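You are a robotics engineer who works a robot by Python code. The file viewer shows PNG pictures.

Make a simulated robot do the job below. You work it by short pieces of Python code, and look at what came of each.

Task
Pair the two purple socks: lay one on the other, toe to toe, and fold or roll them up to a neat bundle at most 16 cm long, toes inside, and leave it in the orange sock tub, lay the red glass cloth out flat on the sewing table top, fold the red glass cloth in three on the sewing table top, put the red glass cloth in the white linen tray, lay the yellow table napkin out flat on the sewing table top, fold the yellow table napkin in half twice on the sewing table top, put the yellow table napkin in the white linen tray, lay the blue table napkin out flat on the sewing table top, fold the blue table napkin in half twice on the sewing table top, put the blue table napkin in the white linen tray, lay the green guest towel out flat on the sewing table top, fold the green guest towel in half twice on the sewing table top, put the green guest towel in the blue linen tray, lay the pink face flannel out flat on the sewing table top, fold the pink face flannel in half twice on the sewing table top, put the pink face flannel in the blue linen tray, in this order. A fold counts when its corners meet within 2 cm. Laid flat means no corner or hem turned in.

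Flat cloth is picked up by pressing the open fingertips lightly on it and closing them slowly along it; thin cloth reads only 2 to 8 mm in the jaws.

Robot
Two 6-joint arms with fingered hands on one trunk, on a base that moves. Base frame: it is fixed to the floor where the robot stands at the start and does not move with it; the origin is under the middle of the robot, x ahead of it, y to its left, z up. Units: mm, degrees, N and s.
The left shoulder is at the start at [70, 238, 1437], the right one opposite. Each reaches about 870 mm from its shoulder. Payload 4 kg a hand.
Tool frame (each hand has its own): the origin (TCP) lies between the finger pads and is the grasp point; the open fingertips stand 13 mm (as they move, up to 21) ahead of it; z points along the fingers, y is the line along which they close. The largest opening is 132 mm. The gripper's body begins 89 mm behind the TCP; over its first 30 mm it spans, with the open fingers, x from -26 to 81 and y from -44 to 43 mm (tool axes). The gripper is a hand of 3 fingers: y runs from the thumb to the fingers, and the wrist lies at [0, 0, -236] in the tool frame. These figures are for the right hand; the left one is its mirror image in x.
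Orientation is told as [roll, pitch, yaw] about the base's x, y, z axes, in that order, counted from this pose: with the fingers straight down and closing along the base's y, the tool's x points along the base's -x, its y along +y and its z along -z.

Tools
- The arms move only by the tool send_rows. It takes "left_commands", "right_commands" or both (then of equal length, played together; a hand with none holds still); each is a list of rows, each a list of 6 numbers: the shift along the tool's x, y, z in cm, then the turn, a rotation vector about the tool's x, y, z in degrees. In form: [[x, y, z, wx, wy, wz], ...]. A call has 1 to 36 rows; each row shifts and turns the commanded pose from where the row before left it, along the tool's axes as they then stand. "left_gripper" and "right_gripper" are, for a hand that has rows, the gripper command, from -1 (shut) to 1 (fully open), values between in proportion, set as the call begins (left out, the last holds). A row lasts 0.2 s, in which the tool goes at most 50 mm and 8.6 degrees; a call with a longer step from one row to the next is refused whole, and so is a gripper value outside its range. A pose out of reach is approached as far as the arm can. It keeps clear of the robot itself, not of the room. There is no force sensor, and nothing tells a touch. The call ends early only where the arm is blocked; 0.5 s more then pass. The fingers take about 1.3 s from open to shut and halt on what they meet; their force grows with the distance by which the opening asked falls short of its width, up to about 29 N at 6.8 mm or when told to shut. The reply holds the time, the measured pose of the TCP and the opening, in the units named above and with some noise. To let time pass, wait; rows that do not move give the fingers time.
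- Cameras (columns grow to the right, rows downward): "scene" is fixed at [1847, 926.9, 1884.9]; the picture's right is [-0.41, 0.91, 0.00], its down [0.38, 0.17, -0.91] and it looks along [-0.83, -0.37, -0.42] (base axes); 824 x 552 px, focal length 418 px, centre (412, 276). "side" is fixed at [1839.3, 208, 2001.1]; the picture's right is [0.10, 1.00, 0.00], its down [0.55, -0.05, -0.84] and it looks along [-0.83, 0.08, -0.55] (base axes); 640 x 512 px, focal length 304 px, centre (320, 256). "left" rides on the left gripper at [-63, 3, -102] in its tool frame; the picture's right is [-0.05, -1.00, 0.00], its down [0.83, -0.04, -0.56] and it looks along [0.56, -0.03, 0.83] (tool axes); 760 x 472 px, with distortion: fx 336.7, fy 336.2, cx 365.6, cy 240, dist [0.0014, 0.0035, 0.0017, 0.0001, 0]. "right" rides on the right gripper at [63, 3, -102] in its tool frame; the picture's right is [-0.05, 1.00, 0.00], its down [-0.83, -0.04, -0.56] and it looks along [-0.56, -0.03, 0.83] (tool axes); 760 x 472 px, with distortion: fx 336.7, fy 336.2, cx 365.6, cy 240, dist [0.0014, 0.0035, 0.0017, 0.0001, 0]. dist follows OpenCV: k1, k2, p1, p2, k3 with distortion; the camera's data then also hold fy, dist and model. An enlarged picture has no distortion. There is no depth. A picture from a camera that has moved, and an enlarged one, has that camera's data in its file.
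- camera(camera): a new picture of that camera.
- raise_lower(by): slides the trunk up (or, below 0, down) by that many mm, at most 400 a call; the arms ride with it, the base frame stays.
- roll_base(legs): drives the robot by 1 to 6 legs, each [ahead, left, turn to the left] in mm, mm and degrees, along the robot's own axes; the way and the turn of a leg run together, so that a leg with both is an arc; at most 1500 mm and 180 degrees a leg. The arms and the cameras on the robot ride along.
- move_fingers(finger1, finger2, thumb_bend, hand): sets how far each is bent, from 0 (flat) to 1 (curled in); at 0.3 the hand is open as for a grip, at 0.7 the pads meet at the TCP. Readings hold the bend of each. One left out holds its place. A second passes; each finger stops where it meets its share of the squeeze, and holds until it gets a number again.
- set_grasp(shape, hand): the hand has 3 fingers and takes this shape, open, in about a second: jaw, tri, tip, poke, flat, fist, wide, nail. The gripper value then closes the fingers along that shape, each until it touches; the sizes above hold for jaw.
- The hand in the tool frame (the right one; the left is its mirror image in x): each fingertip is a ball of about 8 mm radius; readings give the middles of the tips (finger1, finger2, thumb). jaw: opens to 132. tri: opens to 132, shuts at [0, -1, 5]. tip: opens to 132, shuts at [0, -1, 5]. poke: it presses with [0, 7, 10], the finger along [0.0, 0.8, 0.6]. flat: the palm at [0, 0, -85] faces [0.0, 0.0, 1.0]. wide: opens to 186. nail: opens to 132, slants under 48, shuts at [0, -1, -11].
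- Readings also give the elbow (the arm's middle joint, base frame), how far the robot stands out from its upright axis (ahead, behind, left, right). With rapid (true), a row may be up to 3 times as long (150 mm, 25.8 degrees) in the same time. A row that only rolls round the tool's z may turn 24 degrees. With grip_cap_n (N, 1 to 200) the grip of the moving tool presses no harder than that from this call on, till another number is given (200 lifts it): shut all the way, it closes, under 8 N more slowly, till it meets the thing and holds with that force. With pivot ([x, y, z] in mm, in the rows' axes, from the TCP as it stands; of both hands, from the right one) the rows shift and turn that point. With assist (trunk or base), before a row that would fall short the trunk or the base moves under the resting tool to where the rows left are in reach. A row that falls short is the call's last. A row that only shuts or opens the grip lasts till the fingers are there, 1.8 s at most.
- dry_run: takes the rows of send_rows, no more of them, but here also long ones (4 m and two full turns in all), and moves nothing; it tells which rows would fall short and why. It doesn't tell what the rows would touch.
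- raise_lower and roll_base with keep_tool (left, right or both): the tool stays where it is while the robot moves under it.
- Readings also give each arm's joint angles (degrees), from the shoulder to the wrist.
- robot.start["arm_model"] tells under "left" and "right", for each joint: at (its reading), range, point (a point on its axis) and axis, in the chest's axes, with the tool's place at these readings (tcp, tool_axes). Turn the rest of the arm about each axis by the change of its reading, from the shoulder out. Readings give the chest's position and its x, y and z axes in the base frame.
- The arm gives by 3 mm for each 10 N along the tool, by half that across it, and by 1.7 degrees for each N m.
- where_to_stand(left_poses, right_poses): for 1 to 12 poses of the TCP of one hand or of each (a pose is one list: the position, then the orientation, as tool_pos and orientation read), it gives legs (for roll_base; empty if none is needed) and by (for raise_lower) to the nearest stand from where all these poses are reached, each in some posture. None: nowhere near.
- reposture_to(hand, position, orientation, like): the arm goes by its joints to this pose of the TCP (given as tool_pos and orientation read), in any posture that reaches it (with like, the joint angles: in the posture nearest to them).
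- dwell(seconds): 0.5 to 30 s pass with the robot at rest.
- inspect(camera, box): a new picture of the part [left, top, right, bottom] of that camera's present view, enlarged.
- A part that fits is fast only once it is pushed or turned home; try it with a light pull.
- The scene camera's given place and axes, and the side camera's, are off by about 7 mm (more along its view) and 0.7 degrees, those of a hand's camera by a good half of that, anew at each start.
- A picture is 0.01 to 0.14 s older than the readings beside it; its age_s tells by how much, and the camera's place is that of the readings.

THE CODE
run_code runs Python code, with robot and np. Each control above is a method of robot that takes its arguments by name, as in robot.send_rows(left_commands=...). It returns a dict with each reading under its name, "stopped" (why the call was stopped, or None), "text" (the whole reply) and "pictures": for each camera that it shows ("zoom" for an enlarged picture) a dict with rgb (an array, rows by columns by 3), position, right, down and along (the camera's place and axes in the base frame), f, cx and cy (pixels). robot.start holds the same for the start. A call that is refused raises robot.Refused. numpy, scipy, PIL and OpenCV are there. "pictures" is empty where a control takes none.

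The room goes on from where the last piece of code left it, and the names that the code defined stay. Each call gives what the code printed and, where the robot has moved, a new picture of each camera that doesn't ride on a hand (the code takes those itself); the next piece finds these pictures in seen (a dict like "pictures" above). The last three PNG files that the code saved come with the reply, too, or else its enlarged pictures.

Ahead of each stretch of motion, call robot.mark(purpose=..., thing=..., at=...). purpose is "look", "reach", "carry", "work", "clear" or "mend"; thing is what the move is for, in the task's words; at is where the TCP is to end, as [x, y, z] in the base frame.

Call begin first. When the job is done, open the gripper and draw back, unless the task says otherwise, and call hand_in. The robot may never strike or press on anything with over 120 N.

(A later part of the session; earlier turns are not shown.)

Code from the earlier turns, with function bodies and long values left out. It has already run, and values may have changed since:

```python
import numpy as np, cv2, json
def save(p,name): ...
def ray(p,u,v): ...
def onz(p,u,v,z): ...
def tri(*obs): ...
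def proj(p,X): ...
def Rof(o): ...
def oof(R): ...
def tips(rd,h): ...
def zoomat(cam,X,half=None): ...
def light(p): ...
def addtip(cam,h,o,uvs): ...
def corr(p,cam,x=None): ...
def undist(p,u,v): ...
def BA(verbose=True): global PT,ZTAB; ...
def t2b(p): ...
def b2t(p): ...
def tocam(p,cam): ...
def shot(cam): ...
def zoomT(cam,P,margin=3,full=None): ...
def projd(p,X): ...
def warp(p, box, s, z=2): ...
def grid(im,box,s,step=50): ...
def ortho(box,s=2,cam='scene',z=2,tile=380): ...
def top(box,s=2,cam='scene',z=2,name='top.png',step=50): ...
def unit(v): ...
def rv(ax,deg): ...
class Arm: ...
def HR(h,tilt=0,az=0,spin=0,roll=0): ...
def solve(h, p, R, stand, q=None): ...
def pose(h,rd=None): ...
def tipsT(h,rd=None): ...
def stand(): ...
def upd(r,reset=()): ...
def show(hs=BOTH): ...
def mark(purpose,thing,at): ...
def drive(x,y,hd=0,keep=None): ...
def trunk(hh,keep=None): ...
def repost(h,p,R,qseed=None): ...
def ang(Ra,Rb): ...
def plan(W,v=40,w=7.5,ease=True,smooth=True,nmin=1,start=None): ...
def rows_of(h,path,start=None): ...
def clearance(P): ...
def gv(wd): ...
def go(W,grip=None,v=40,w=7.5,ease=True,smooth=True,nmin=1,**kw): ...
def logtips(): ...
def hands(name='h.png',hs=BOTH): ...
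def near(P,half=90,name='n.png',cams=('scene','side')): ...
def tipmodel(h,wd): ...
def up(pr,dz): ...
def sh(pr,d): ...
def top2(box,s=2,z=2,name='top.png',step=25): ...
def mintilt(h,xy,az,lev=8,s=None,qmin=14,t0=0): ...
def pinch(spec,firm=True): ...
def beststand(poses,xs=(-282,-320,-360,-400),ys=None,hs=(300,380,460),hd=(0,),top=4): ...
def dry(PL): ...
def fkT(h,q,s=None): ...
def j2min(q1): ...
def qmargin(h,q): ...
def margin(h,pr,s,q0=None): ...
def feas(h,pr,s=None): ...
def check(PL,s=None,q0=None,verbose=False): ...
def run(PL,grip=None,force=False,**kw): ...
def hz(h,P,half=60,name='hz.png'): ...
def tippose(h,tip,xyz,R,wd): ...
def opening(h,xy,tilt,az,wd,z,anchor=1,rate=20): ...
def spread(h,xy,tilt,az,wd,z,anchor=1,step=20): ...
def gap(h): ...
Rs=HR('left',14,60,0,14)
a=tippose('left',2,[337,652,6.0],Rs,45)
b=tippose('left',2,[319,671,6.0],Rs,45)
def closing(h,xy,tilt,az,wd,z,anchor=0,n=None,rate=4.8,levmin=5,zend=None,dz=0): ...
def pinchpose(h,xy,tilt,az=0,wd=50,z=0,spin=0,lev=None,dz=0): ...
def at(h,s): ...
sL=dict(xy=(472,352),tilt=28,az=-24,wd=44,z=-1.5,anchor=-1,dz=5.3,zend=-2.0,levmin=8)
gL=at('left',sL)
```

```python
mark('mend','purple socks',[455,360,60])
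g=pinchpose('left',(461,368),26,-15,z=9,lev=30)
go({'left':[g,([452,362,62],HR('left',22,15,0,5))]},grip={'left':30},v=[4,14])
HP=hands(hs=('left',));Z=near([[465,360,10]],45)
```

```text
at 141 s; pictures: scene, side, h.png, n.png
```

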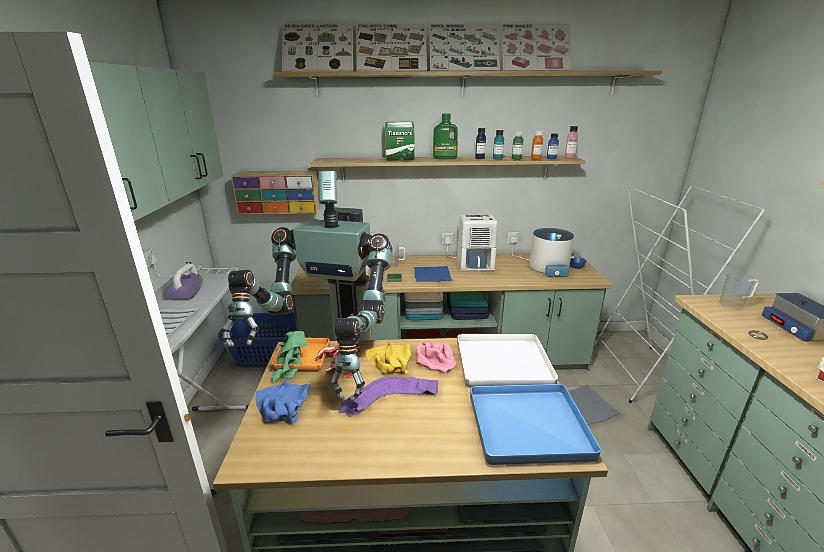

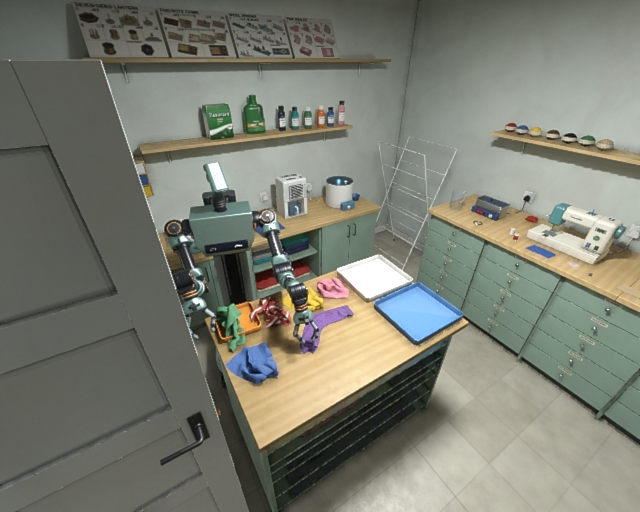

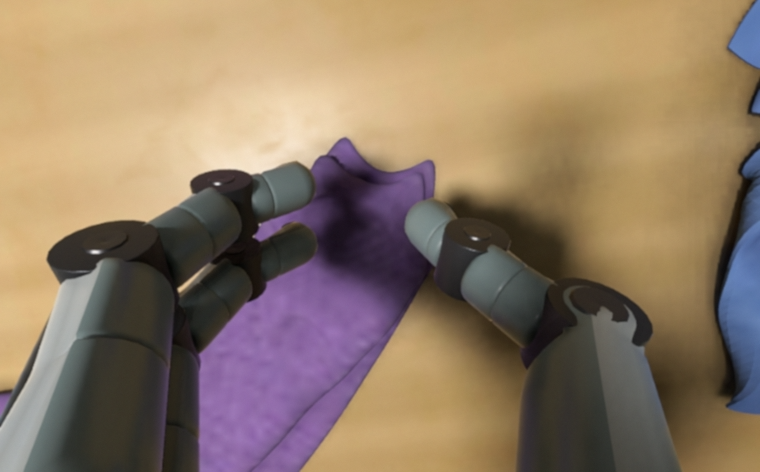

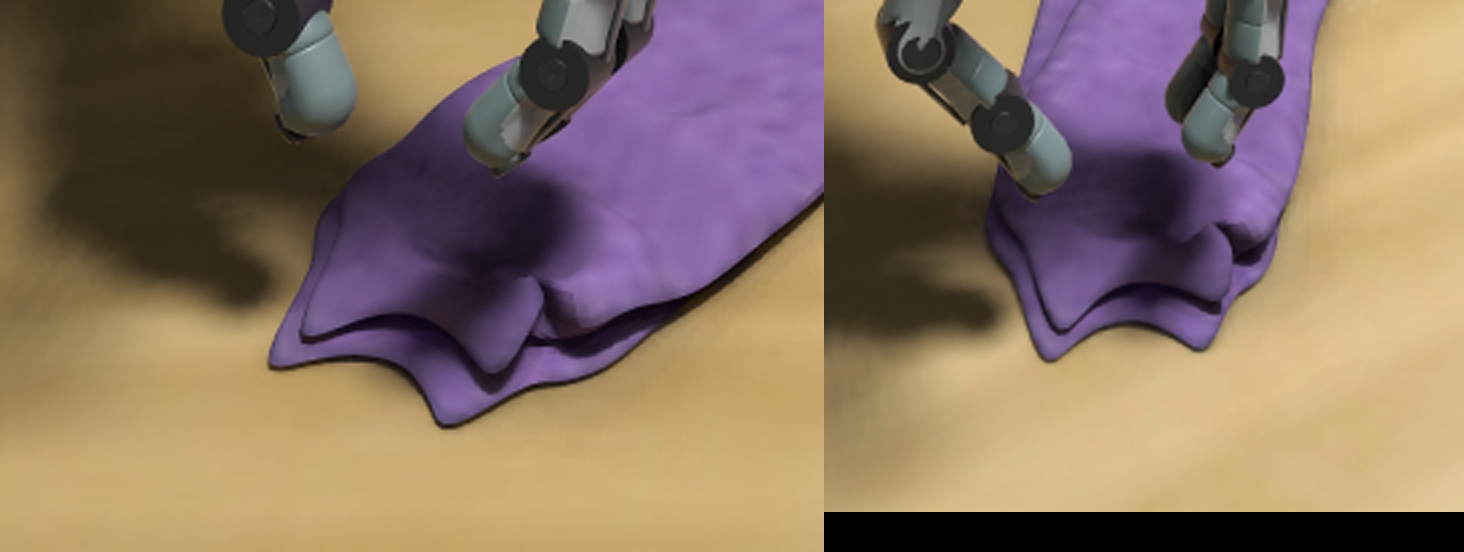

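```python
sL=dict(xy=(459,354),tilt=14,az=44,wd=88,z=-1.0,zend=-0.5,levmin=8)
gL=at('left',sL);print(feas('left',gL),feas('left',closing('left',**sL)[-1]))
mark('reach','purple socks',gL[0])
go({'left':[up(gL,22),gL]},v=[14,8],grip={'left':88})
show(('left',));HP=hands(hs=('left',),name='h0.png')
mark('work','purple socks',[345,650,40])
pinch({'left':sL});print(gap('left'));show(('left',))
HP=hands(hs=('left',));Z=near([pose('left')[0]],45)
```

```text
(0.0, 28, 174, [56, 8, 41, 11, -85, 55]) (0.0, 25, 150, [52, 6, 50, 4, -85, 56])
left tcp [457.  352.5  16.7] err [-1.4 -2.5  3.8] ang 0.2 w 84.5 tipz [8.1 3.  2.5] q [ 56.   8.  44.  10. -87.  56.]
stand [-310.8  254.3  -15.1  378. ] t 143.2
[17.3 19.2]
left tcp [457.  353.1  18.9] err [-1.  -1.6  5.5] ang 0.2 w 0.2 tipz [7.5 3.3 4.7] q [ 52.   6.  51.   4. -87.  56.]
stand [-311.8  254.7  -15.1  378.3] t 148.4
at 148 s; pictures: scene, side, h0.png, h.png, n.png
```

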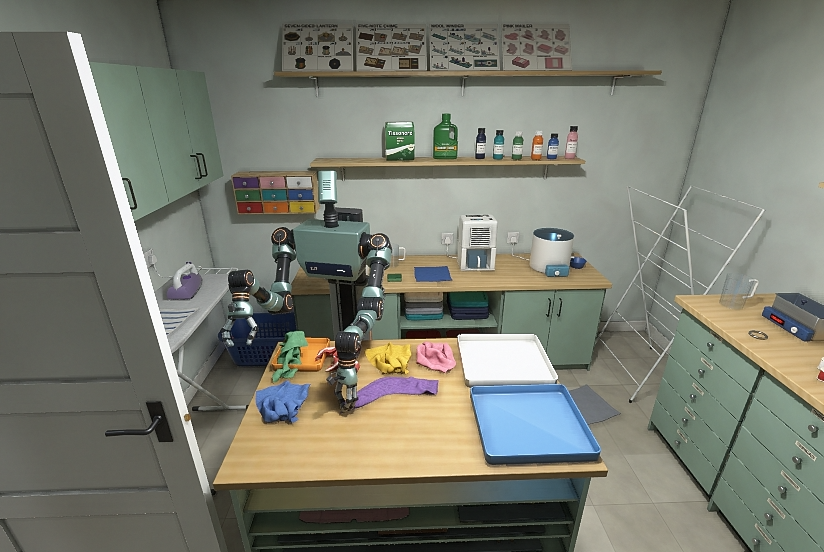

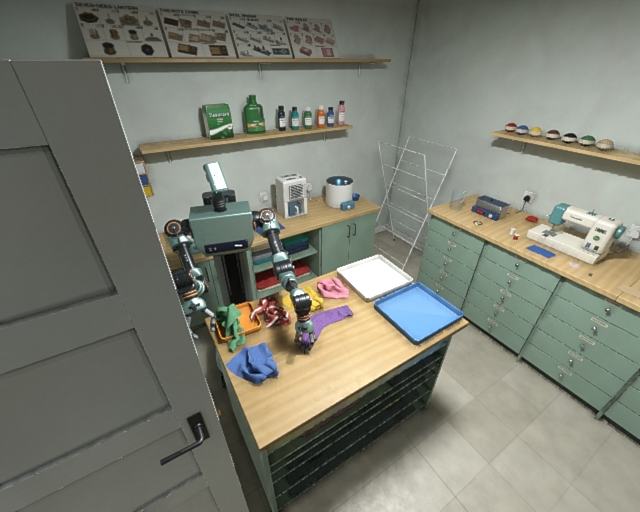

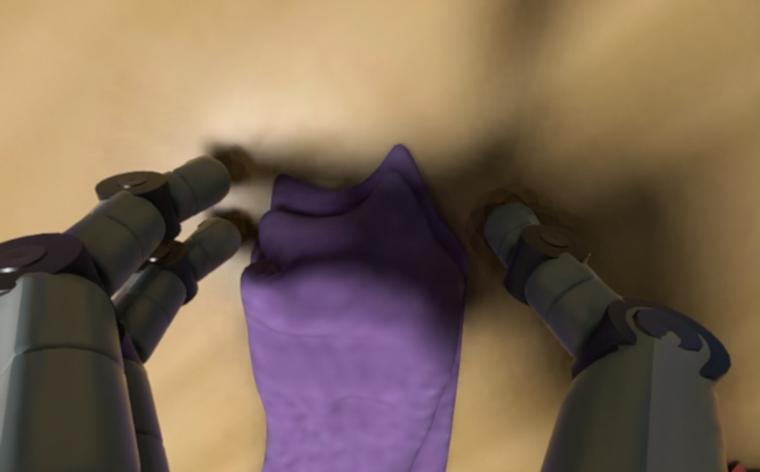

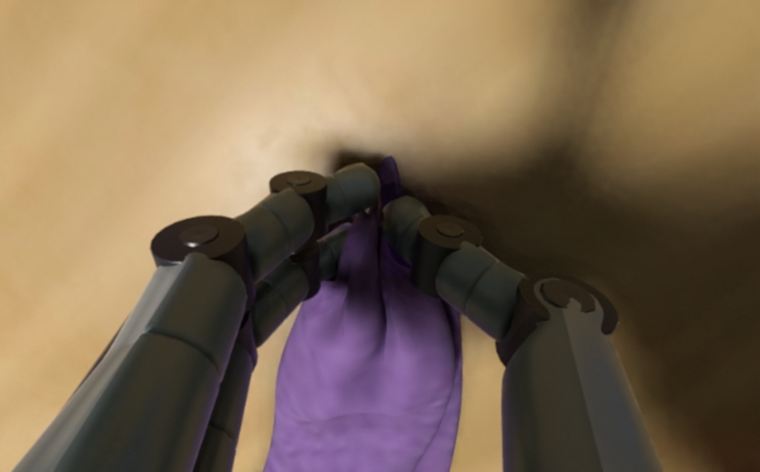

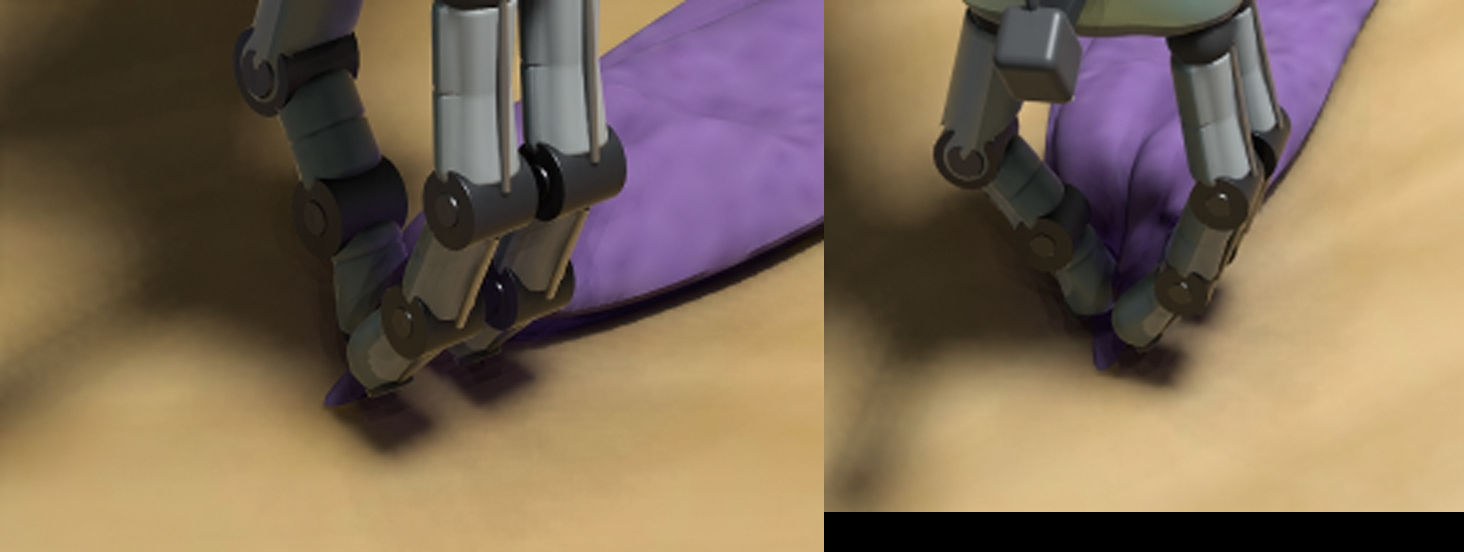

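```python
go({'left':[([448,362,60],HR('left',16,44,0,4)),([405,410,125],HR('left',22,55,0,0))]},v=[14,24])
print(gap('left'))
Z=near([[390,430,60]],90)
```

```text
[18.6 20.5]
at 151 s; pictures: scene, side, n.png
```

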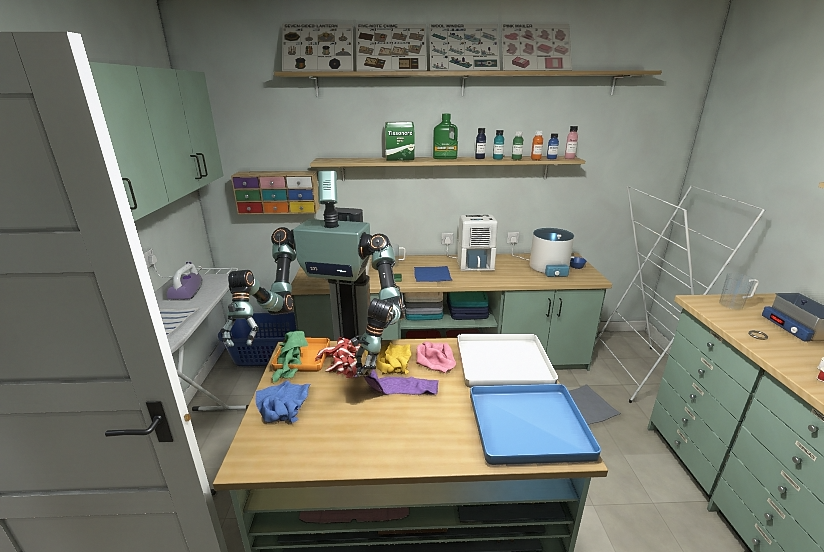

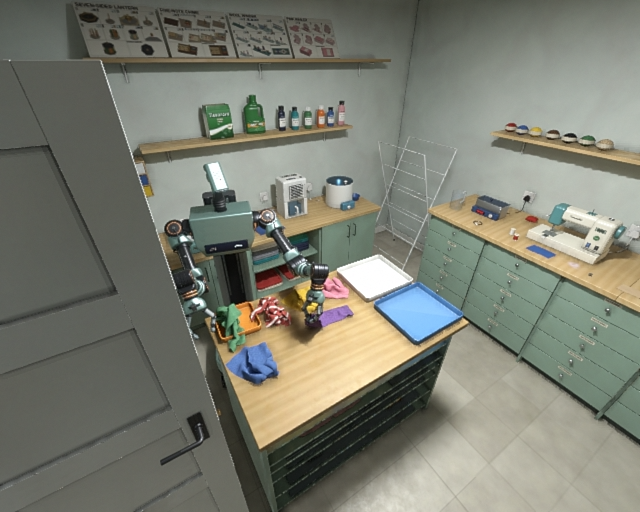

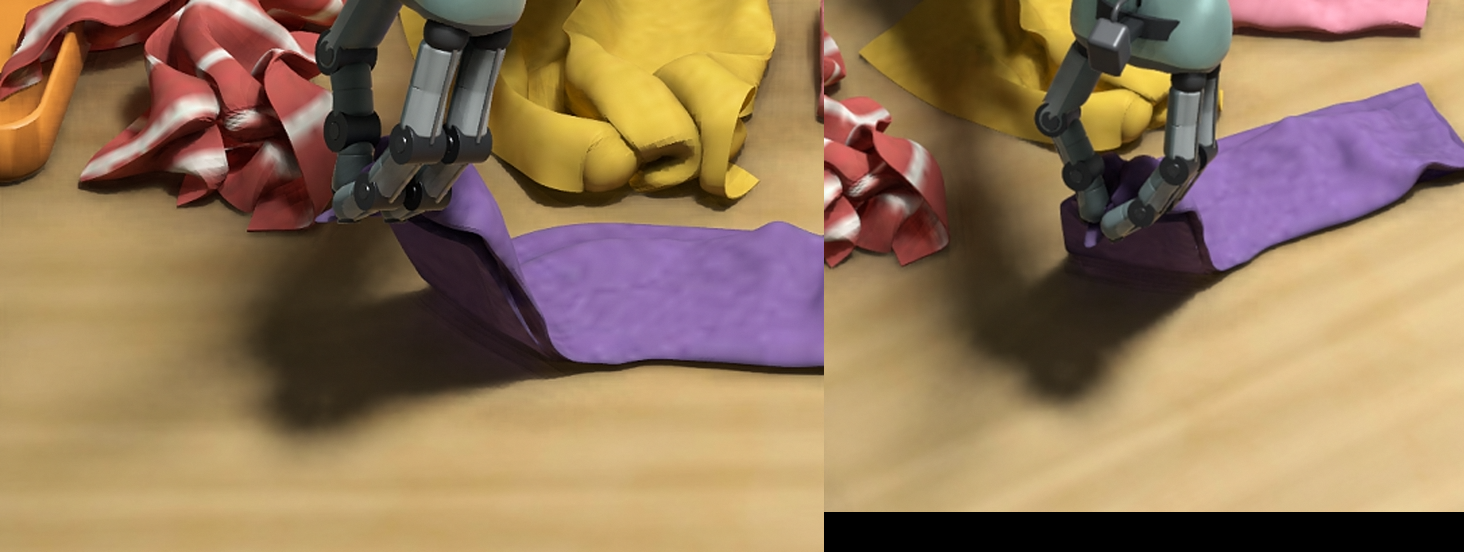

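```python
W=[([352,505,152],HR('left',34,78,0,0)),([344,600,105],HR('left',50,90,0,0)),([344,655,42],HR('left',62,92,0,0))]
print([feas('left',(np.array(p,float),R)) for p,R in W])
go({'left':W},v=[30,26,16],w=6)
print(gap('left'))
Z=near([[340,590,30]],90)
top2((240,440,400,730),2.0,z=12,step=50)
```

```text
[(0.0, 10, 163, [39, 44, 76, 72, -105, 29]), (0.0, 5, 202, [51, 47, 32, 76, -110, -13]), (104.6, 0, 103, [46, 45, 22, 85, -115, -28])]
left rows 15 ikerr 92.9 clear 106 maxdq 23 min|q5| 104 margins [104.  42.   1.  74.   0. 123.] q [  41.   46.   29.   90. -115.  -22.]
Traceback (most recent call last):
  File "code70", line 4, in <module>
    go({'left':W},v=[30,26,16],w=6)
    ~~^^^^^^^^^^^^^^^^^^^^^^^^^^^^^
  File "code15", line 71, in go
    def go(W,grip=None,v=40,w=7.5,ease=True,smooth=True,nmin=1,**kw): return run(plan(W,v,w,ease,smooth,nmin),grip,**kw)
                                                                             ~~~^^^^^^^^^^^^^^^^^^^^^^^^^^^^^^^^^^^^^^^^
  File "code33", line 30, in run
    assert ok,'path fails my check'
           ^^
AssertionError: path fails my check
at 151 s; pictures: none, as the robot has not moved
```

```python
s0=stand()
for s in (s0,(-314,380,-15,378),(-290,400,0,378)):
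    for t in (40,50,60):
        print(np.array(s),t,[feas('left',(np.array([344,655,42.]),HR('left',t,az,0,r_)),s)[:3] for az,r_ in ((92,0),(80,0),(92,15),(80,15))])
```

```text
[-310.9  255.2  -15.1  378.1] 40 [(33.3, -8, 169), (0.0, 16, 168), (0.0, 20, 162), (0.0, 34, 162)]
[-310.9  255.2  -15.1  378.1] 50 [(81.7, -3, 142), (18.0, 9, 140), (26.0, 12, 133), (0.0, 28, 134)]
[-310.9  255.2  -15.1  378.1] 60 [(102.1, 0, 110), (66.7, 6, 105), (86.6, 2, 103), (7.8, -4, 102)]
[-314  380  -15  378] 40 [(0.0, 12, 154), (0.0, 22, 138), (0.0, 28, 136), (0.0, 40, 139)]
[-314  380  -15  378] 50 [(0.0, 12, 139), (0.0, 24, 139), (0.0, 25, 134), (0.0, 40, 134)]
[-314  380  -15  378] 60 [(3.6, -3, 106), (0.0, 24, 105), (0.0, 19, 101), (0.0, 36, 101)]
[-290  400    0  378] 40 [(0.0, 11, 168), (0.0, 15, 128), (0.0, 19, 115), (0.0, 25, 95)]
[-290  400    0  378] 50 [(0.0, 13, 139), (0.0, 18, 131), (0.0, 19, 131), (0.0, 27, 101)]
[-290  400    0  378] 60 [(25.0, -8, 111), (0.0, 20, 105), (0.0, 17, 101), (0.0, 27, 101)]
at 151 s; pictures: none, as the robot has not moved
```

```python
W=[([352,505,152],HR('left',34,70,0,4)),([344,600,105],HR('left',46,78,0,10)),([344,655,42],HR('left',54,80,0,13))]
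go({'left':W},v=[30,26,16],w=6)
print(gap('left'))
Z=near([[340,590,30]],90)
top2((240,440,400,730),2.0,z=12,step=50)
```

```text
[ 7.4 17.5]
at 154 s; pictures: scene, side, n.png, top.png
```

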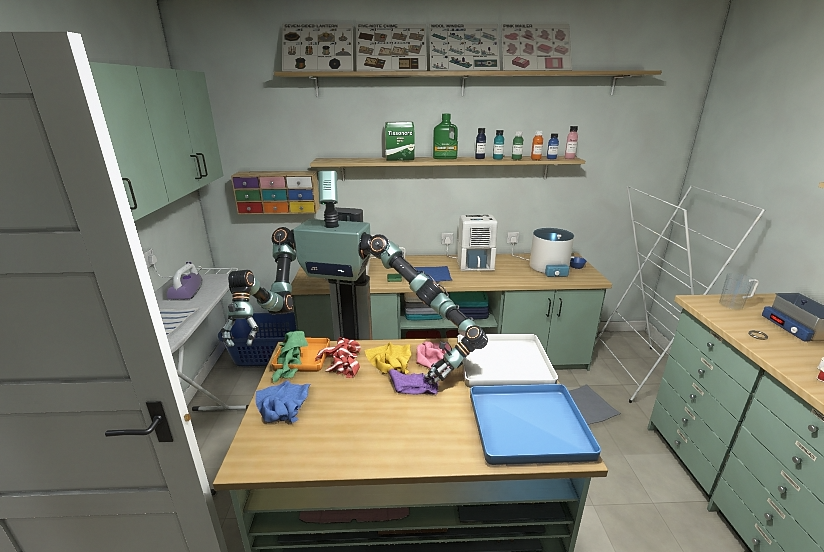

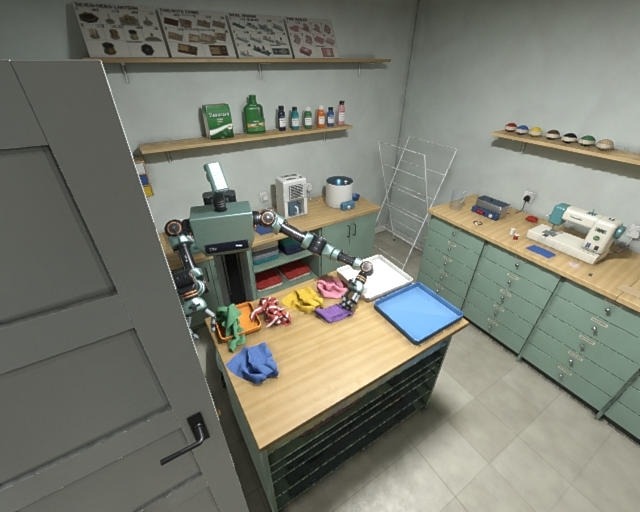

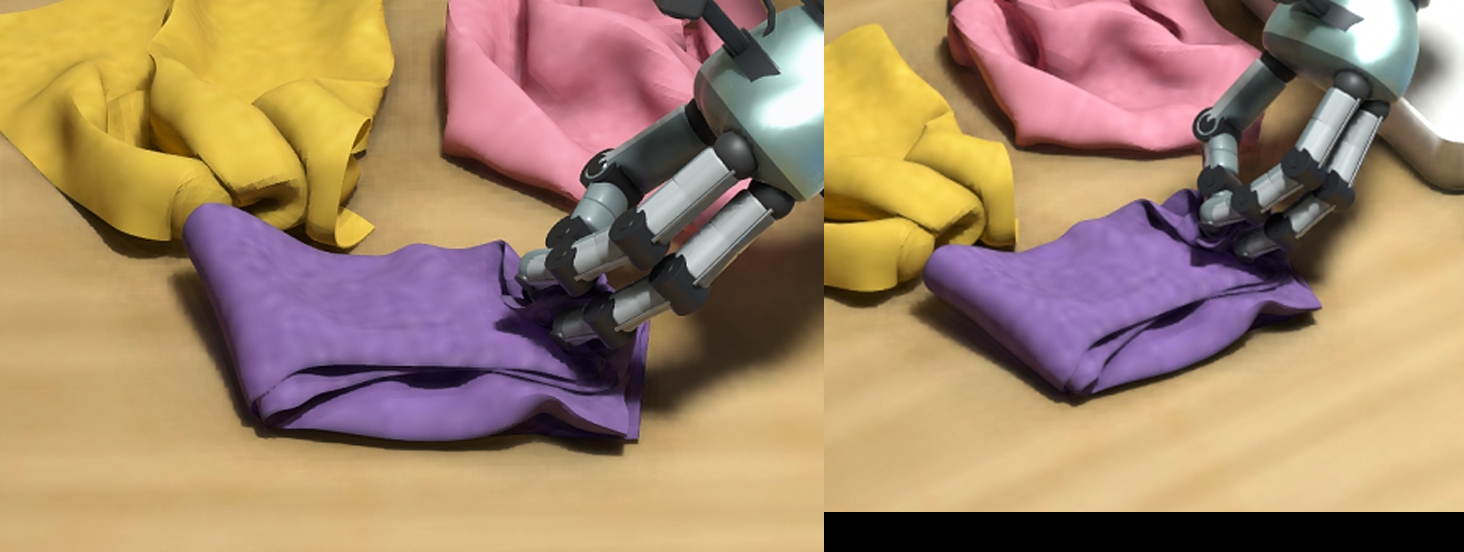

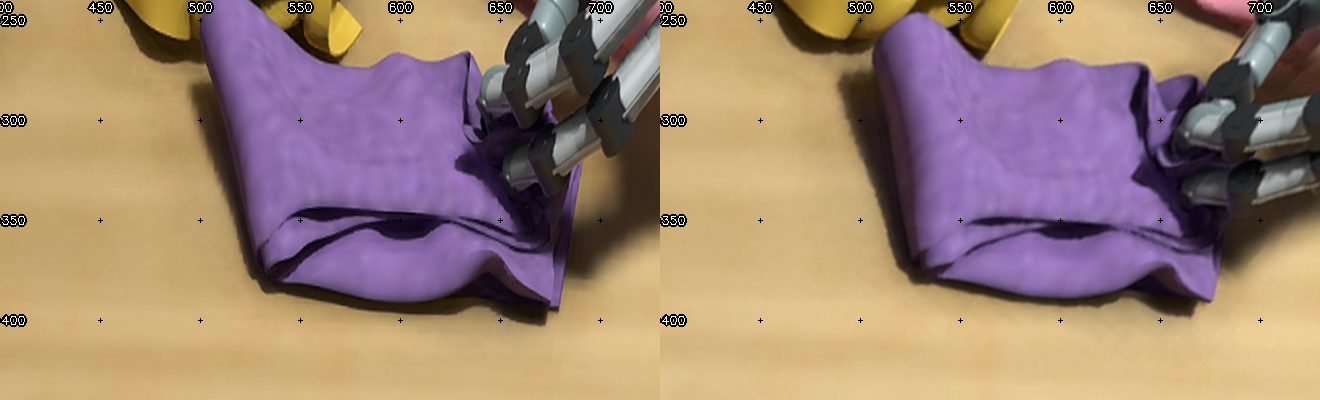

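```python
HP=hands(hs=('left',));Z=near([[340,655,30]],35)
```

```text
at 154 s; pictures: h.png, n.png
```

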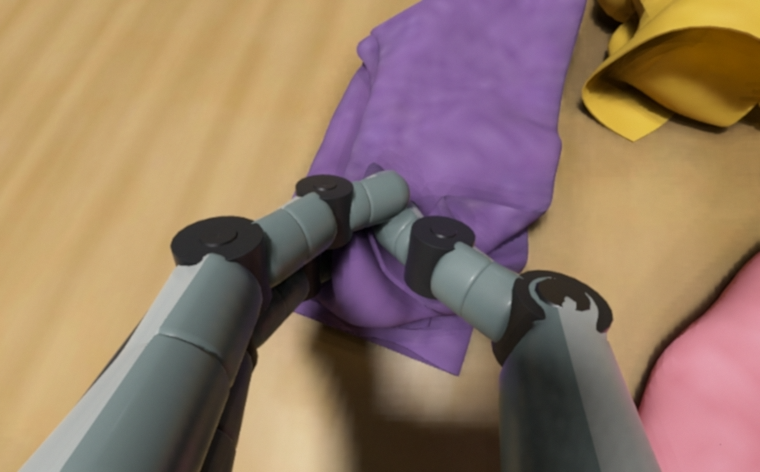

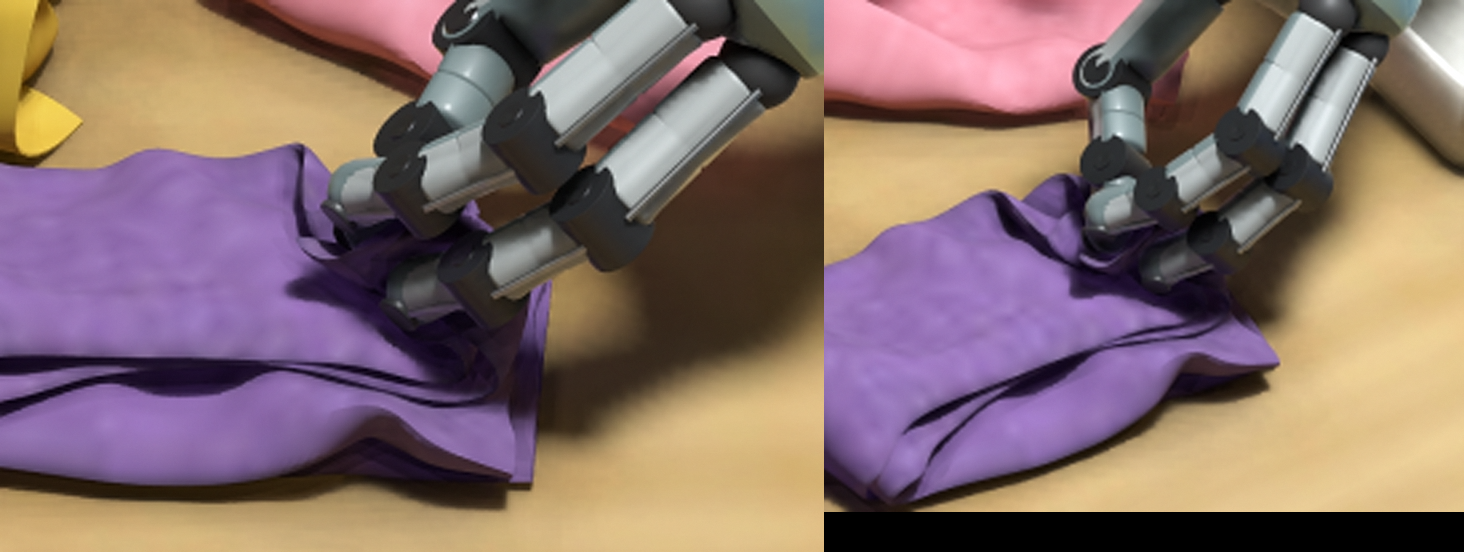

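```python
W=[([346,615,95],HR('left',50,78,0,12)),([352,535,138],HR('left',42,70,0,8)),([362,465,132],HR('left',38,62,0,5)),([350,502,88],HR('left',44,70,0,6)),([342,535,45],HR('left',48,74,0,8))]
go({'left':W},v=[20,24,22,18,14],w=6)
print(gap('left'))
Z=near([[340,540,30]],90)
top2((240,440,400,730),2.0,z=12,step=50)
```

```text
[ 1.9 15.5]
at 159 s; pictures: scene, side, n.png, top.png
```

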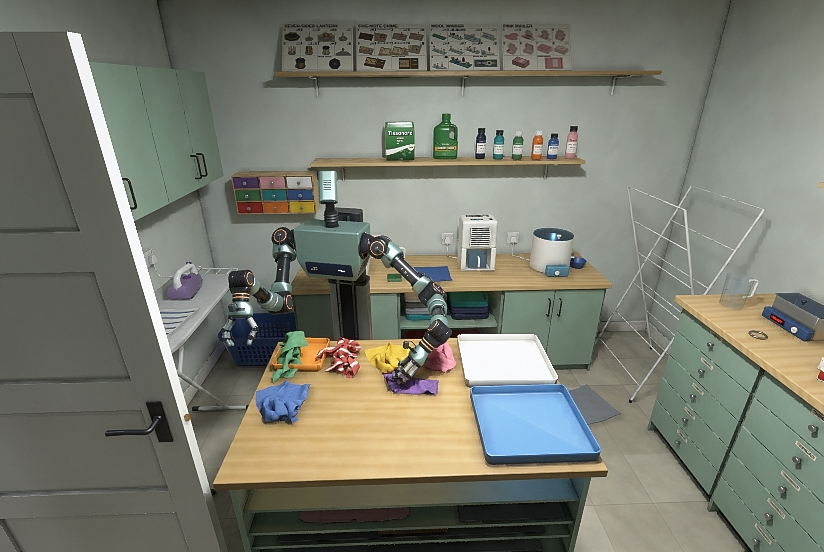

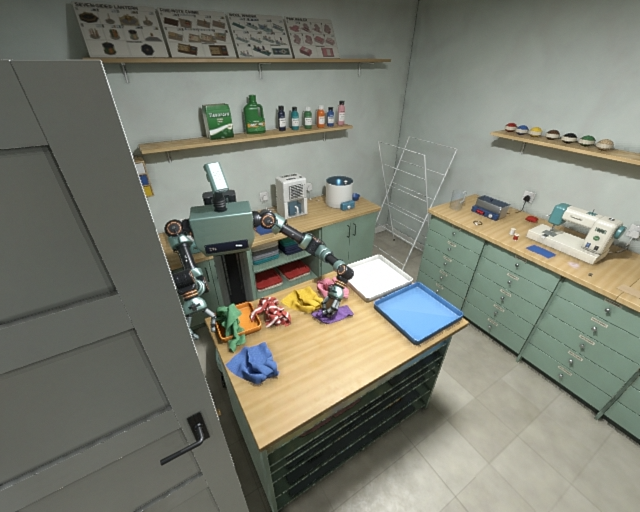

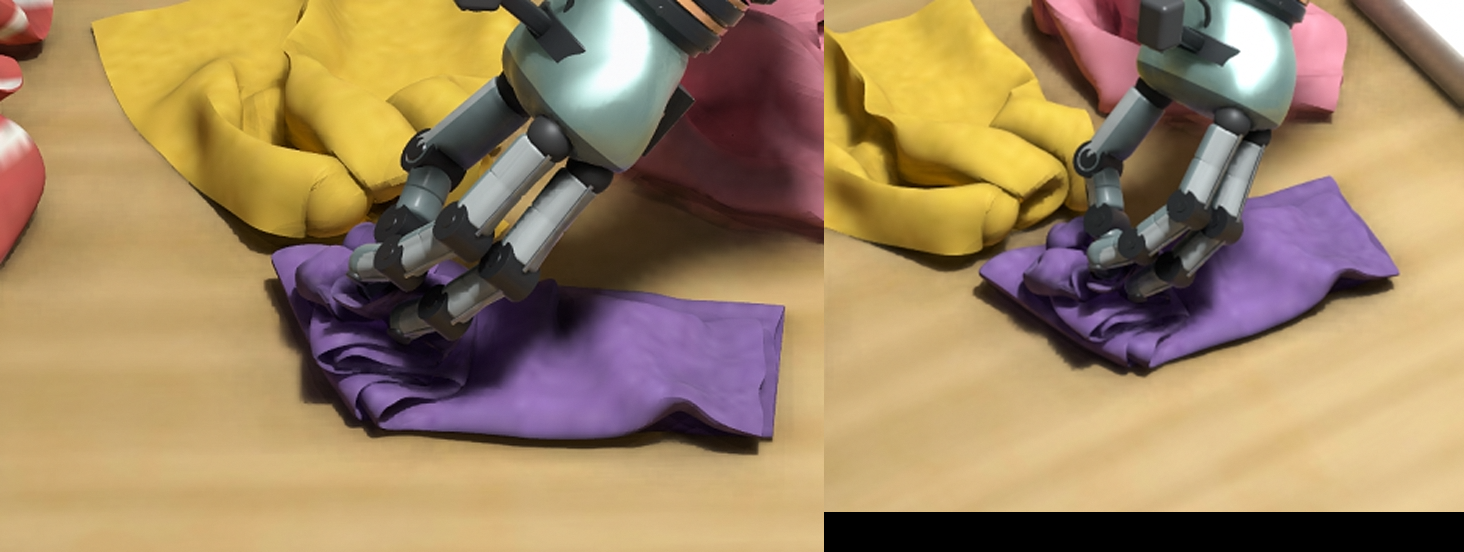

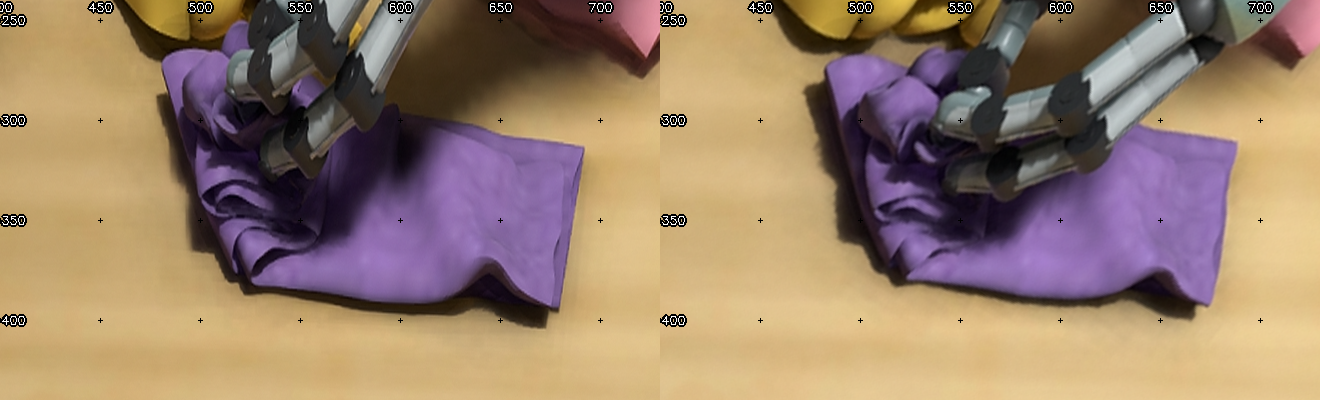

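```python
mark('mend','purple socks',[340,540,45])
W=[([348,518,115],HR('left',40,68,0,6)),([388,440,135],HR('left',30,55,0,4)),([442,370,62],HR('left',24,46,0,3))]
go({'left':W},v=[20,24,20],w=6)
print(gap('left'))
Z=near([[380,450,30]],100)
```

```text
[ 1.9 15.5]
at 163 s; pictures: scene, side, n.png
```

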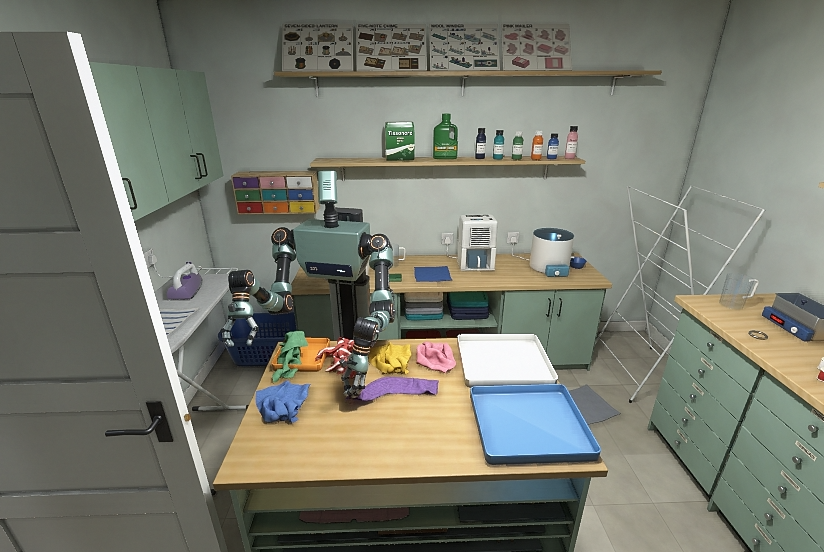

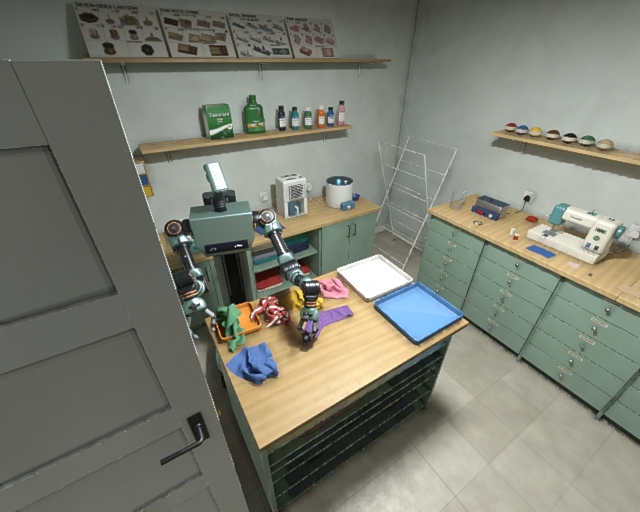

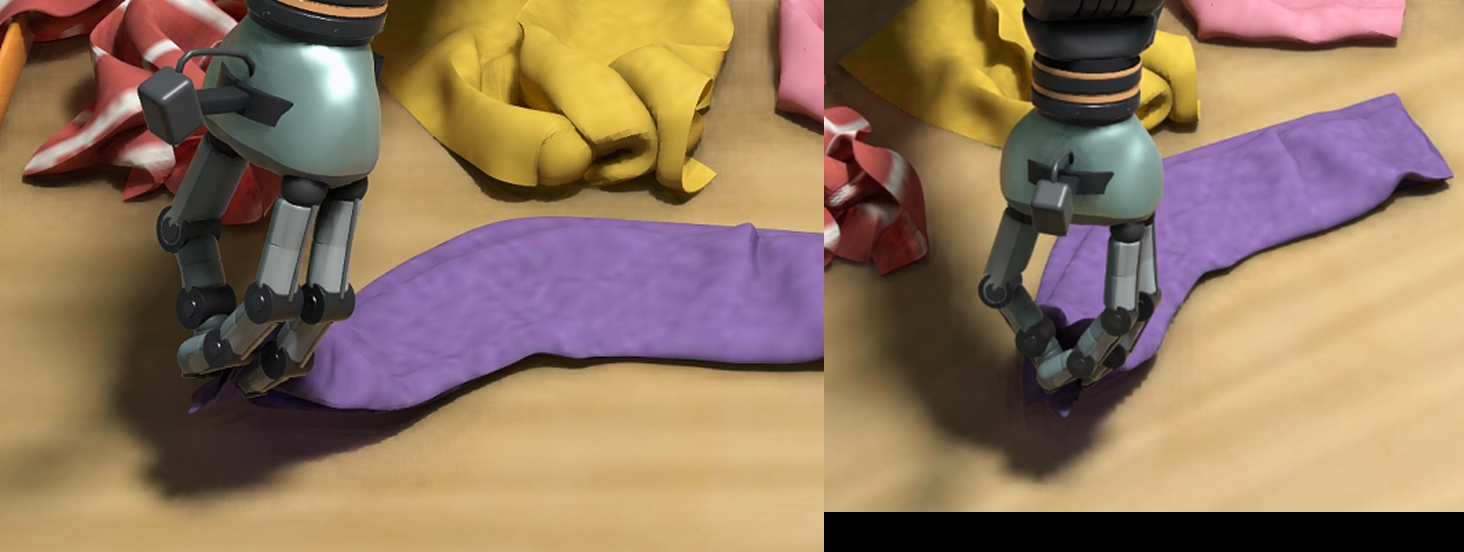

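```python
mark('work','purple socks',[340,535,45])
W=[([408,408,88],HR('left',28,50,0,3)),([366,466,98],HR('left',36,60,0,4)),([346,512,80],HR('left',44,68,0,6)),([340,535,47],HR('left',48,72,0,8))]
go({'left':W},v=[18,18,16,12],w=5)
print(gap('left'))
Z=near([[340,520,30]],90)
top2((240,440,400,730),2.0,z=12,step=50)
```

```text
[ 1.9 15.5]
at 167 s; pictures: scene, side, n.png, top.png
```

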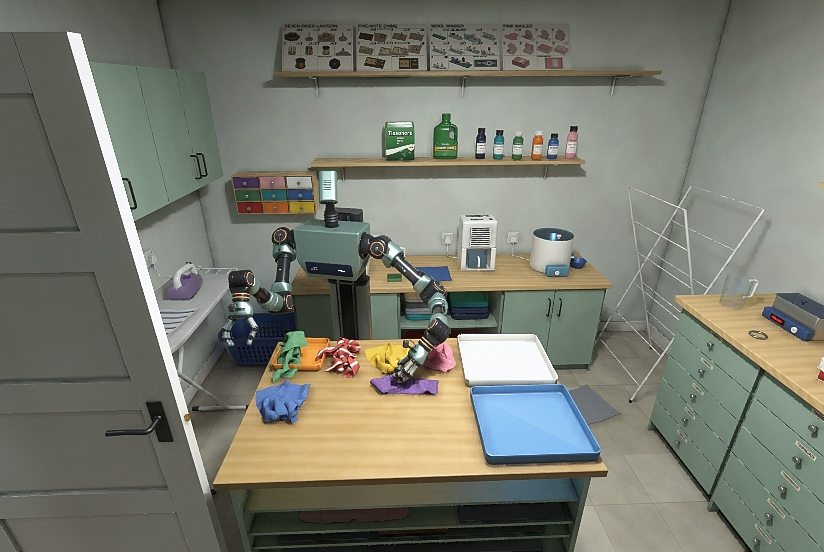

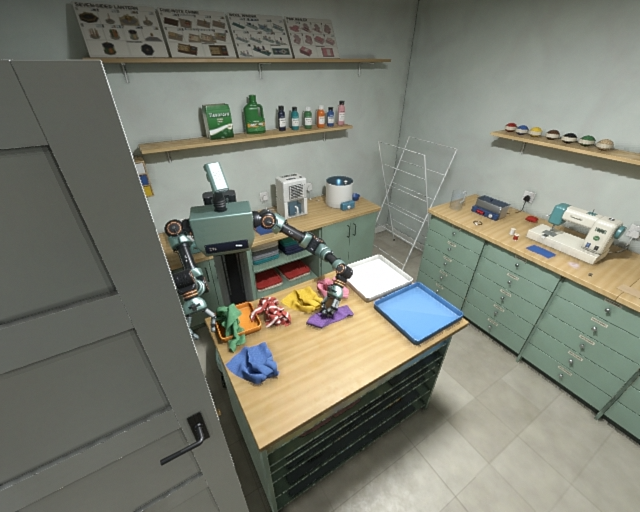

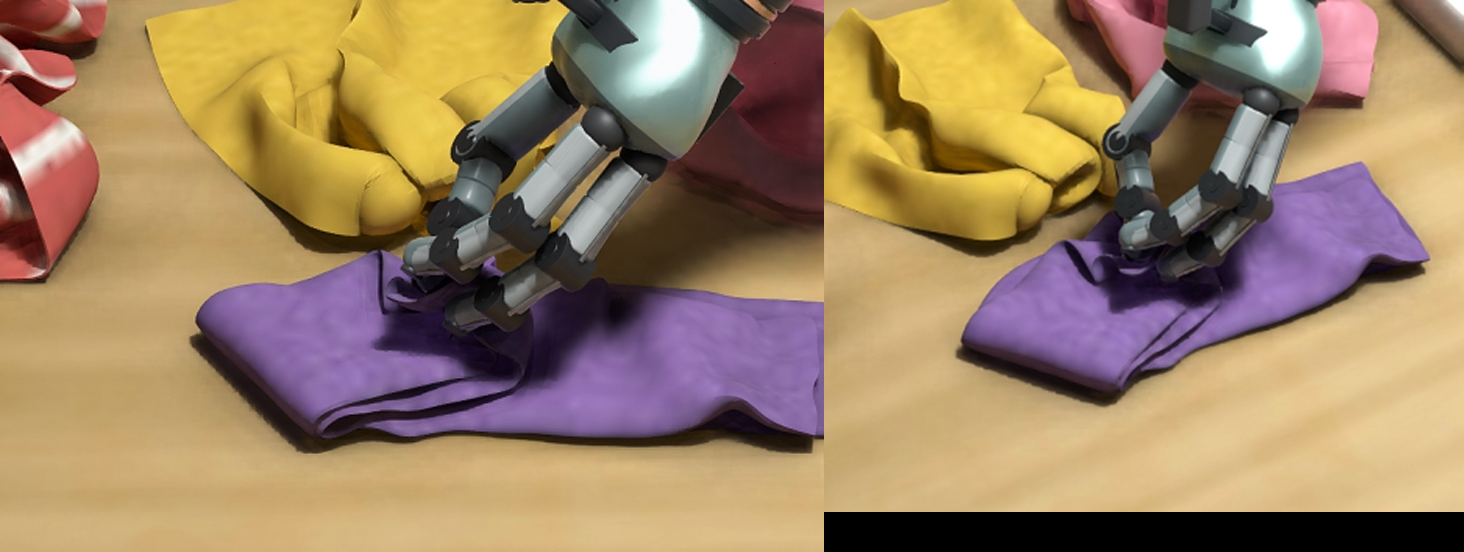

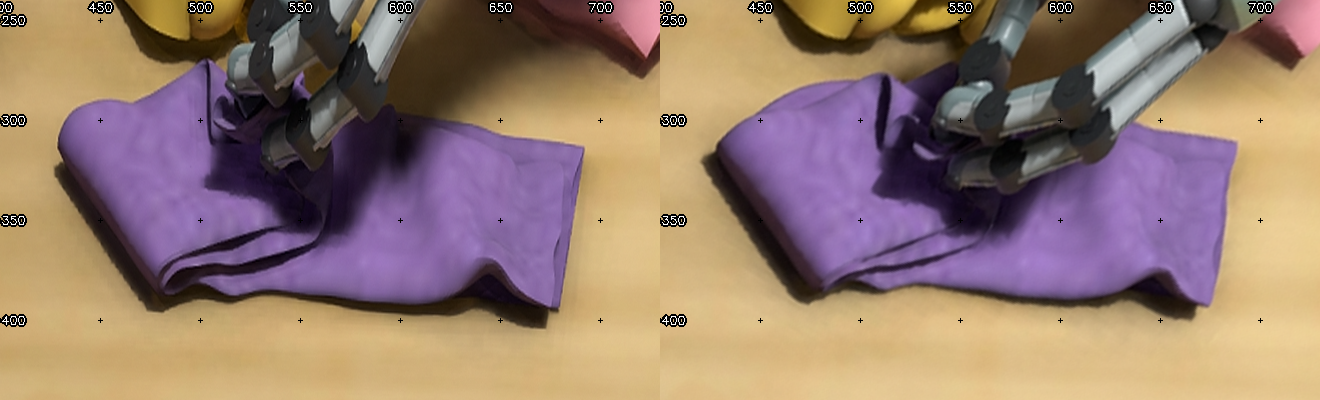

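```python
go({'left':[([351,533,42],HR('left',48,72,0,8))]},v=8)
mark('clear','purple socks',[345,490,110])
go({'left':[([351,534,43],HR('left',48,72,0,8)),([350,535,70],HR('left',44,66,0,6)),([345,490,115],HR('left',20,20,0,3))]},grip={'left':42},v=[0.7,14,30])
Z=near([[340,520,20]],80)
top2((240,440,400,730),2.0,z=12,step=50)
```

```text
at 172 s; pictures: scene, side, n.png, top.png
```

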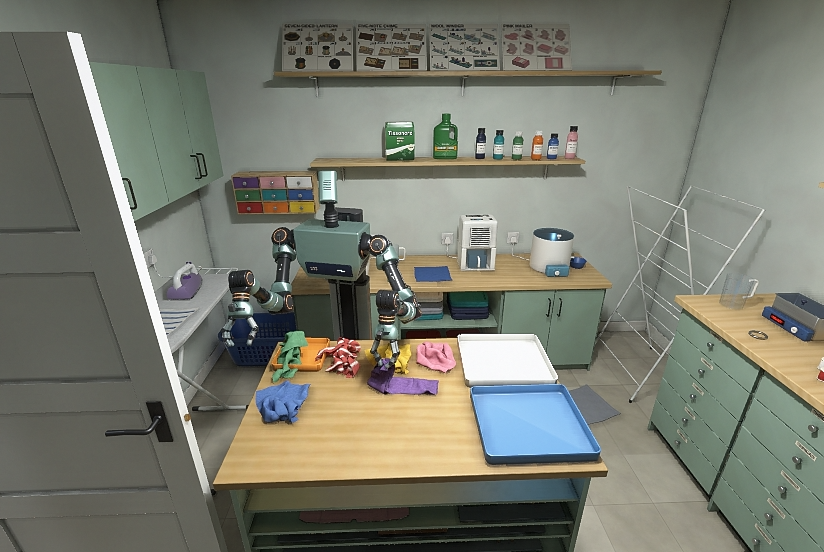

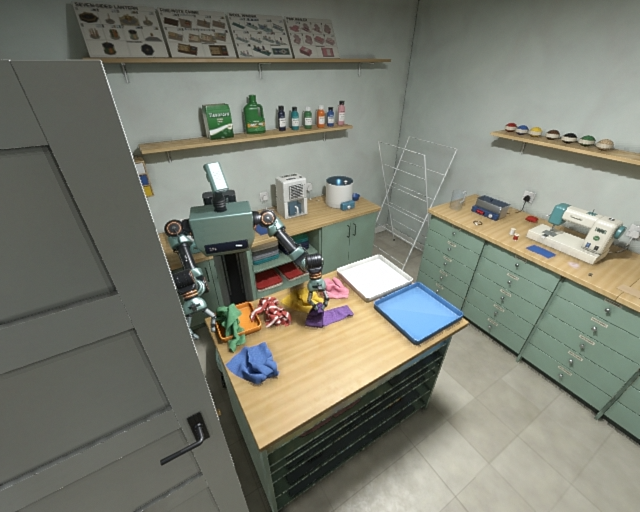

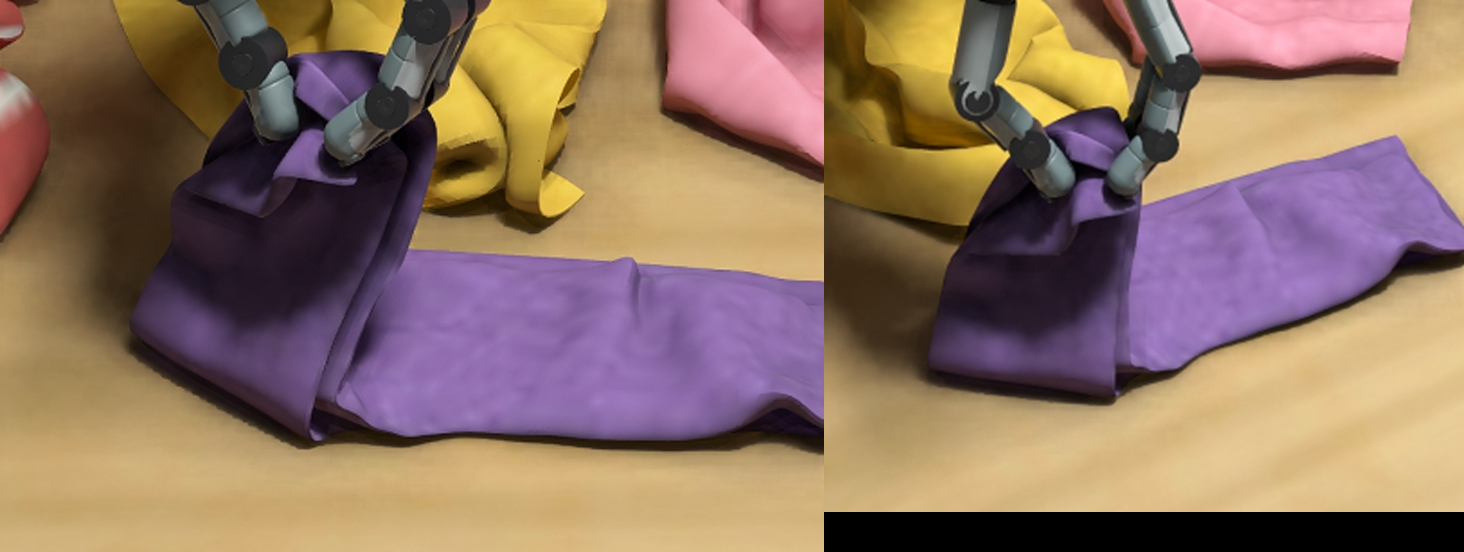

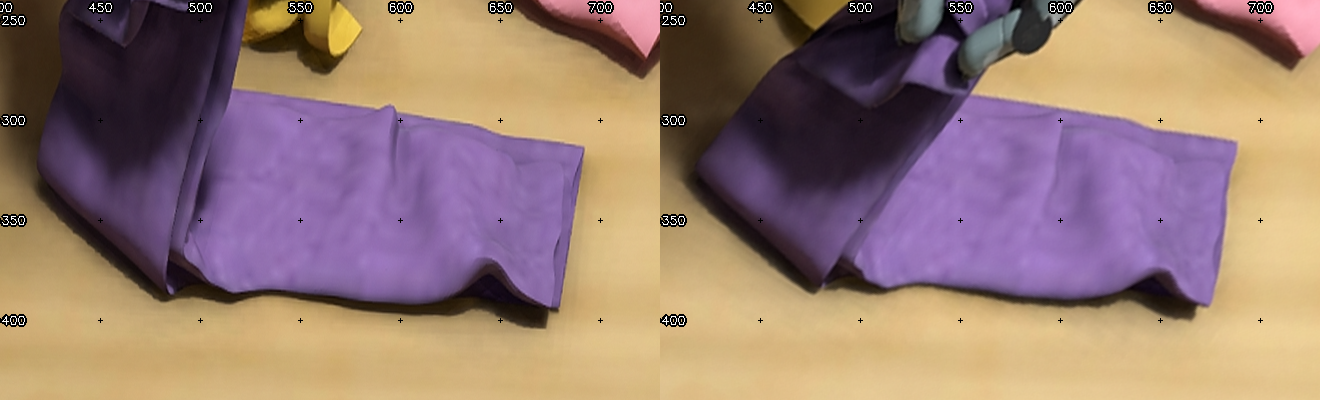

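```python
show(('left',));logtips()
HP=hands(hs=('left',));Z=near([pose('left')[0]],35)
```

```text
left tcp [345.5 488.6 118. ] err [ 0.5 -1.4  3. ] ang 0.3 w 13.9 tipz [110.2 101.9 105.8] q [  30.   32.  101.   32. -109.   90.]
stand [-310.3  255.3  -15.1  377.9] t 171.0
left 13.9 [[-11.8, 15.4, 4.9], [12.6, 15.1, 4.8], [-0.1, -15.3, 3.7]] [0.66, 0.66, 0.66]
right 50.9 [[12.4, 32.9, 5.1], [-11.6, 32.6, 5.2], [0.5, -33.5, 4.5]] [0.55, 0.55, 0.54]
at 172 s; pictures: h.png, n.png
```

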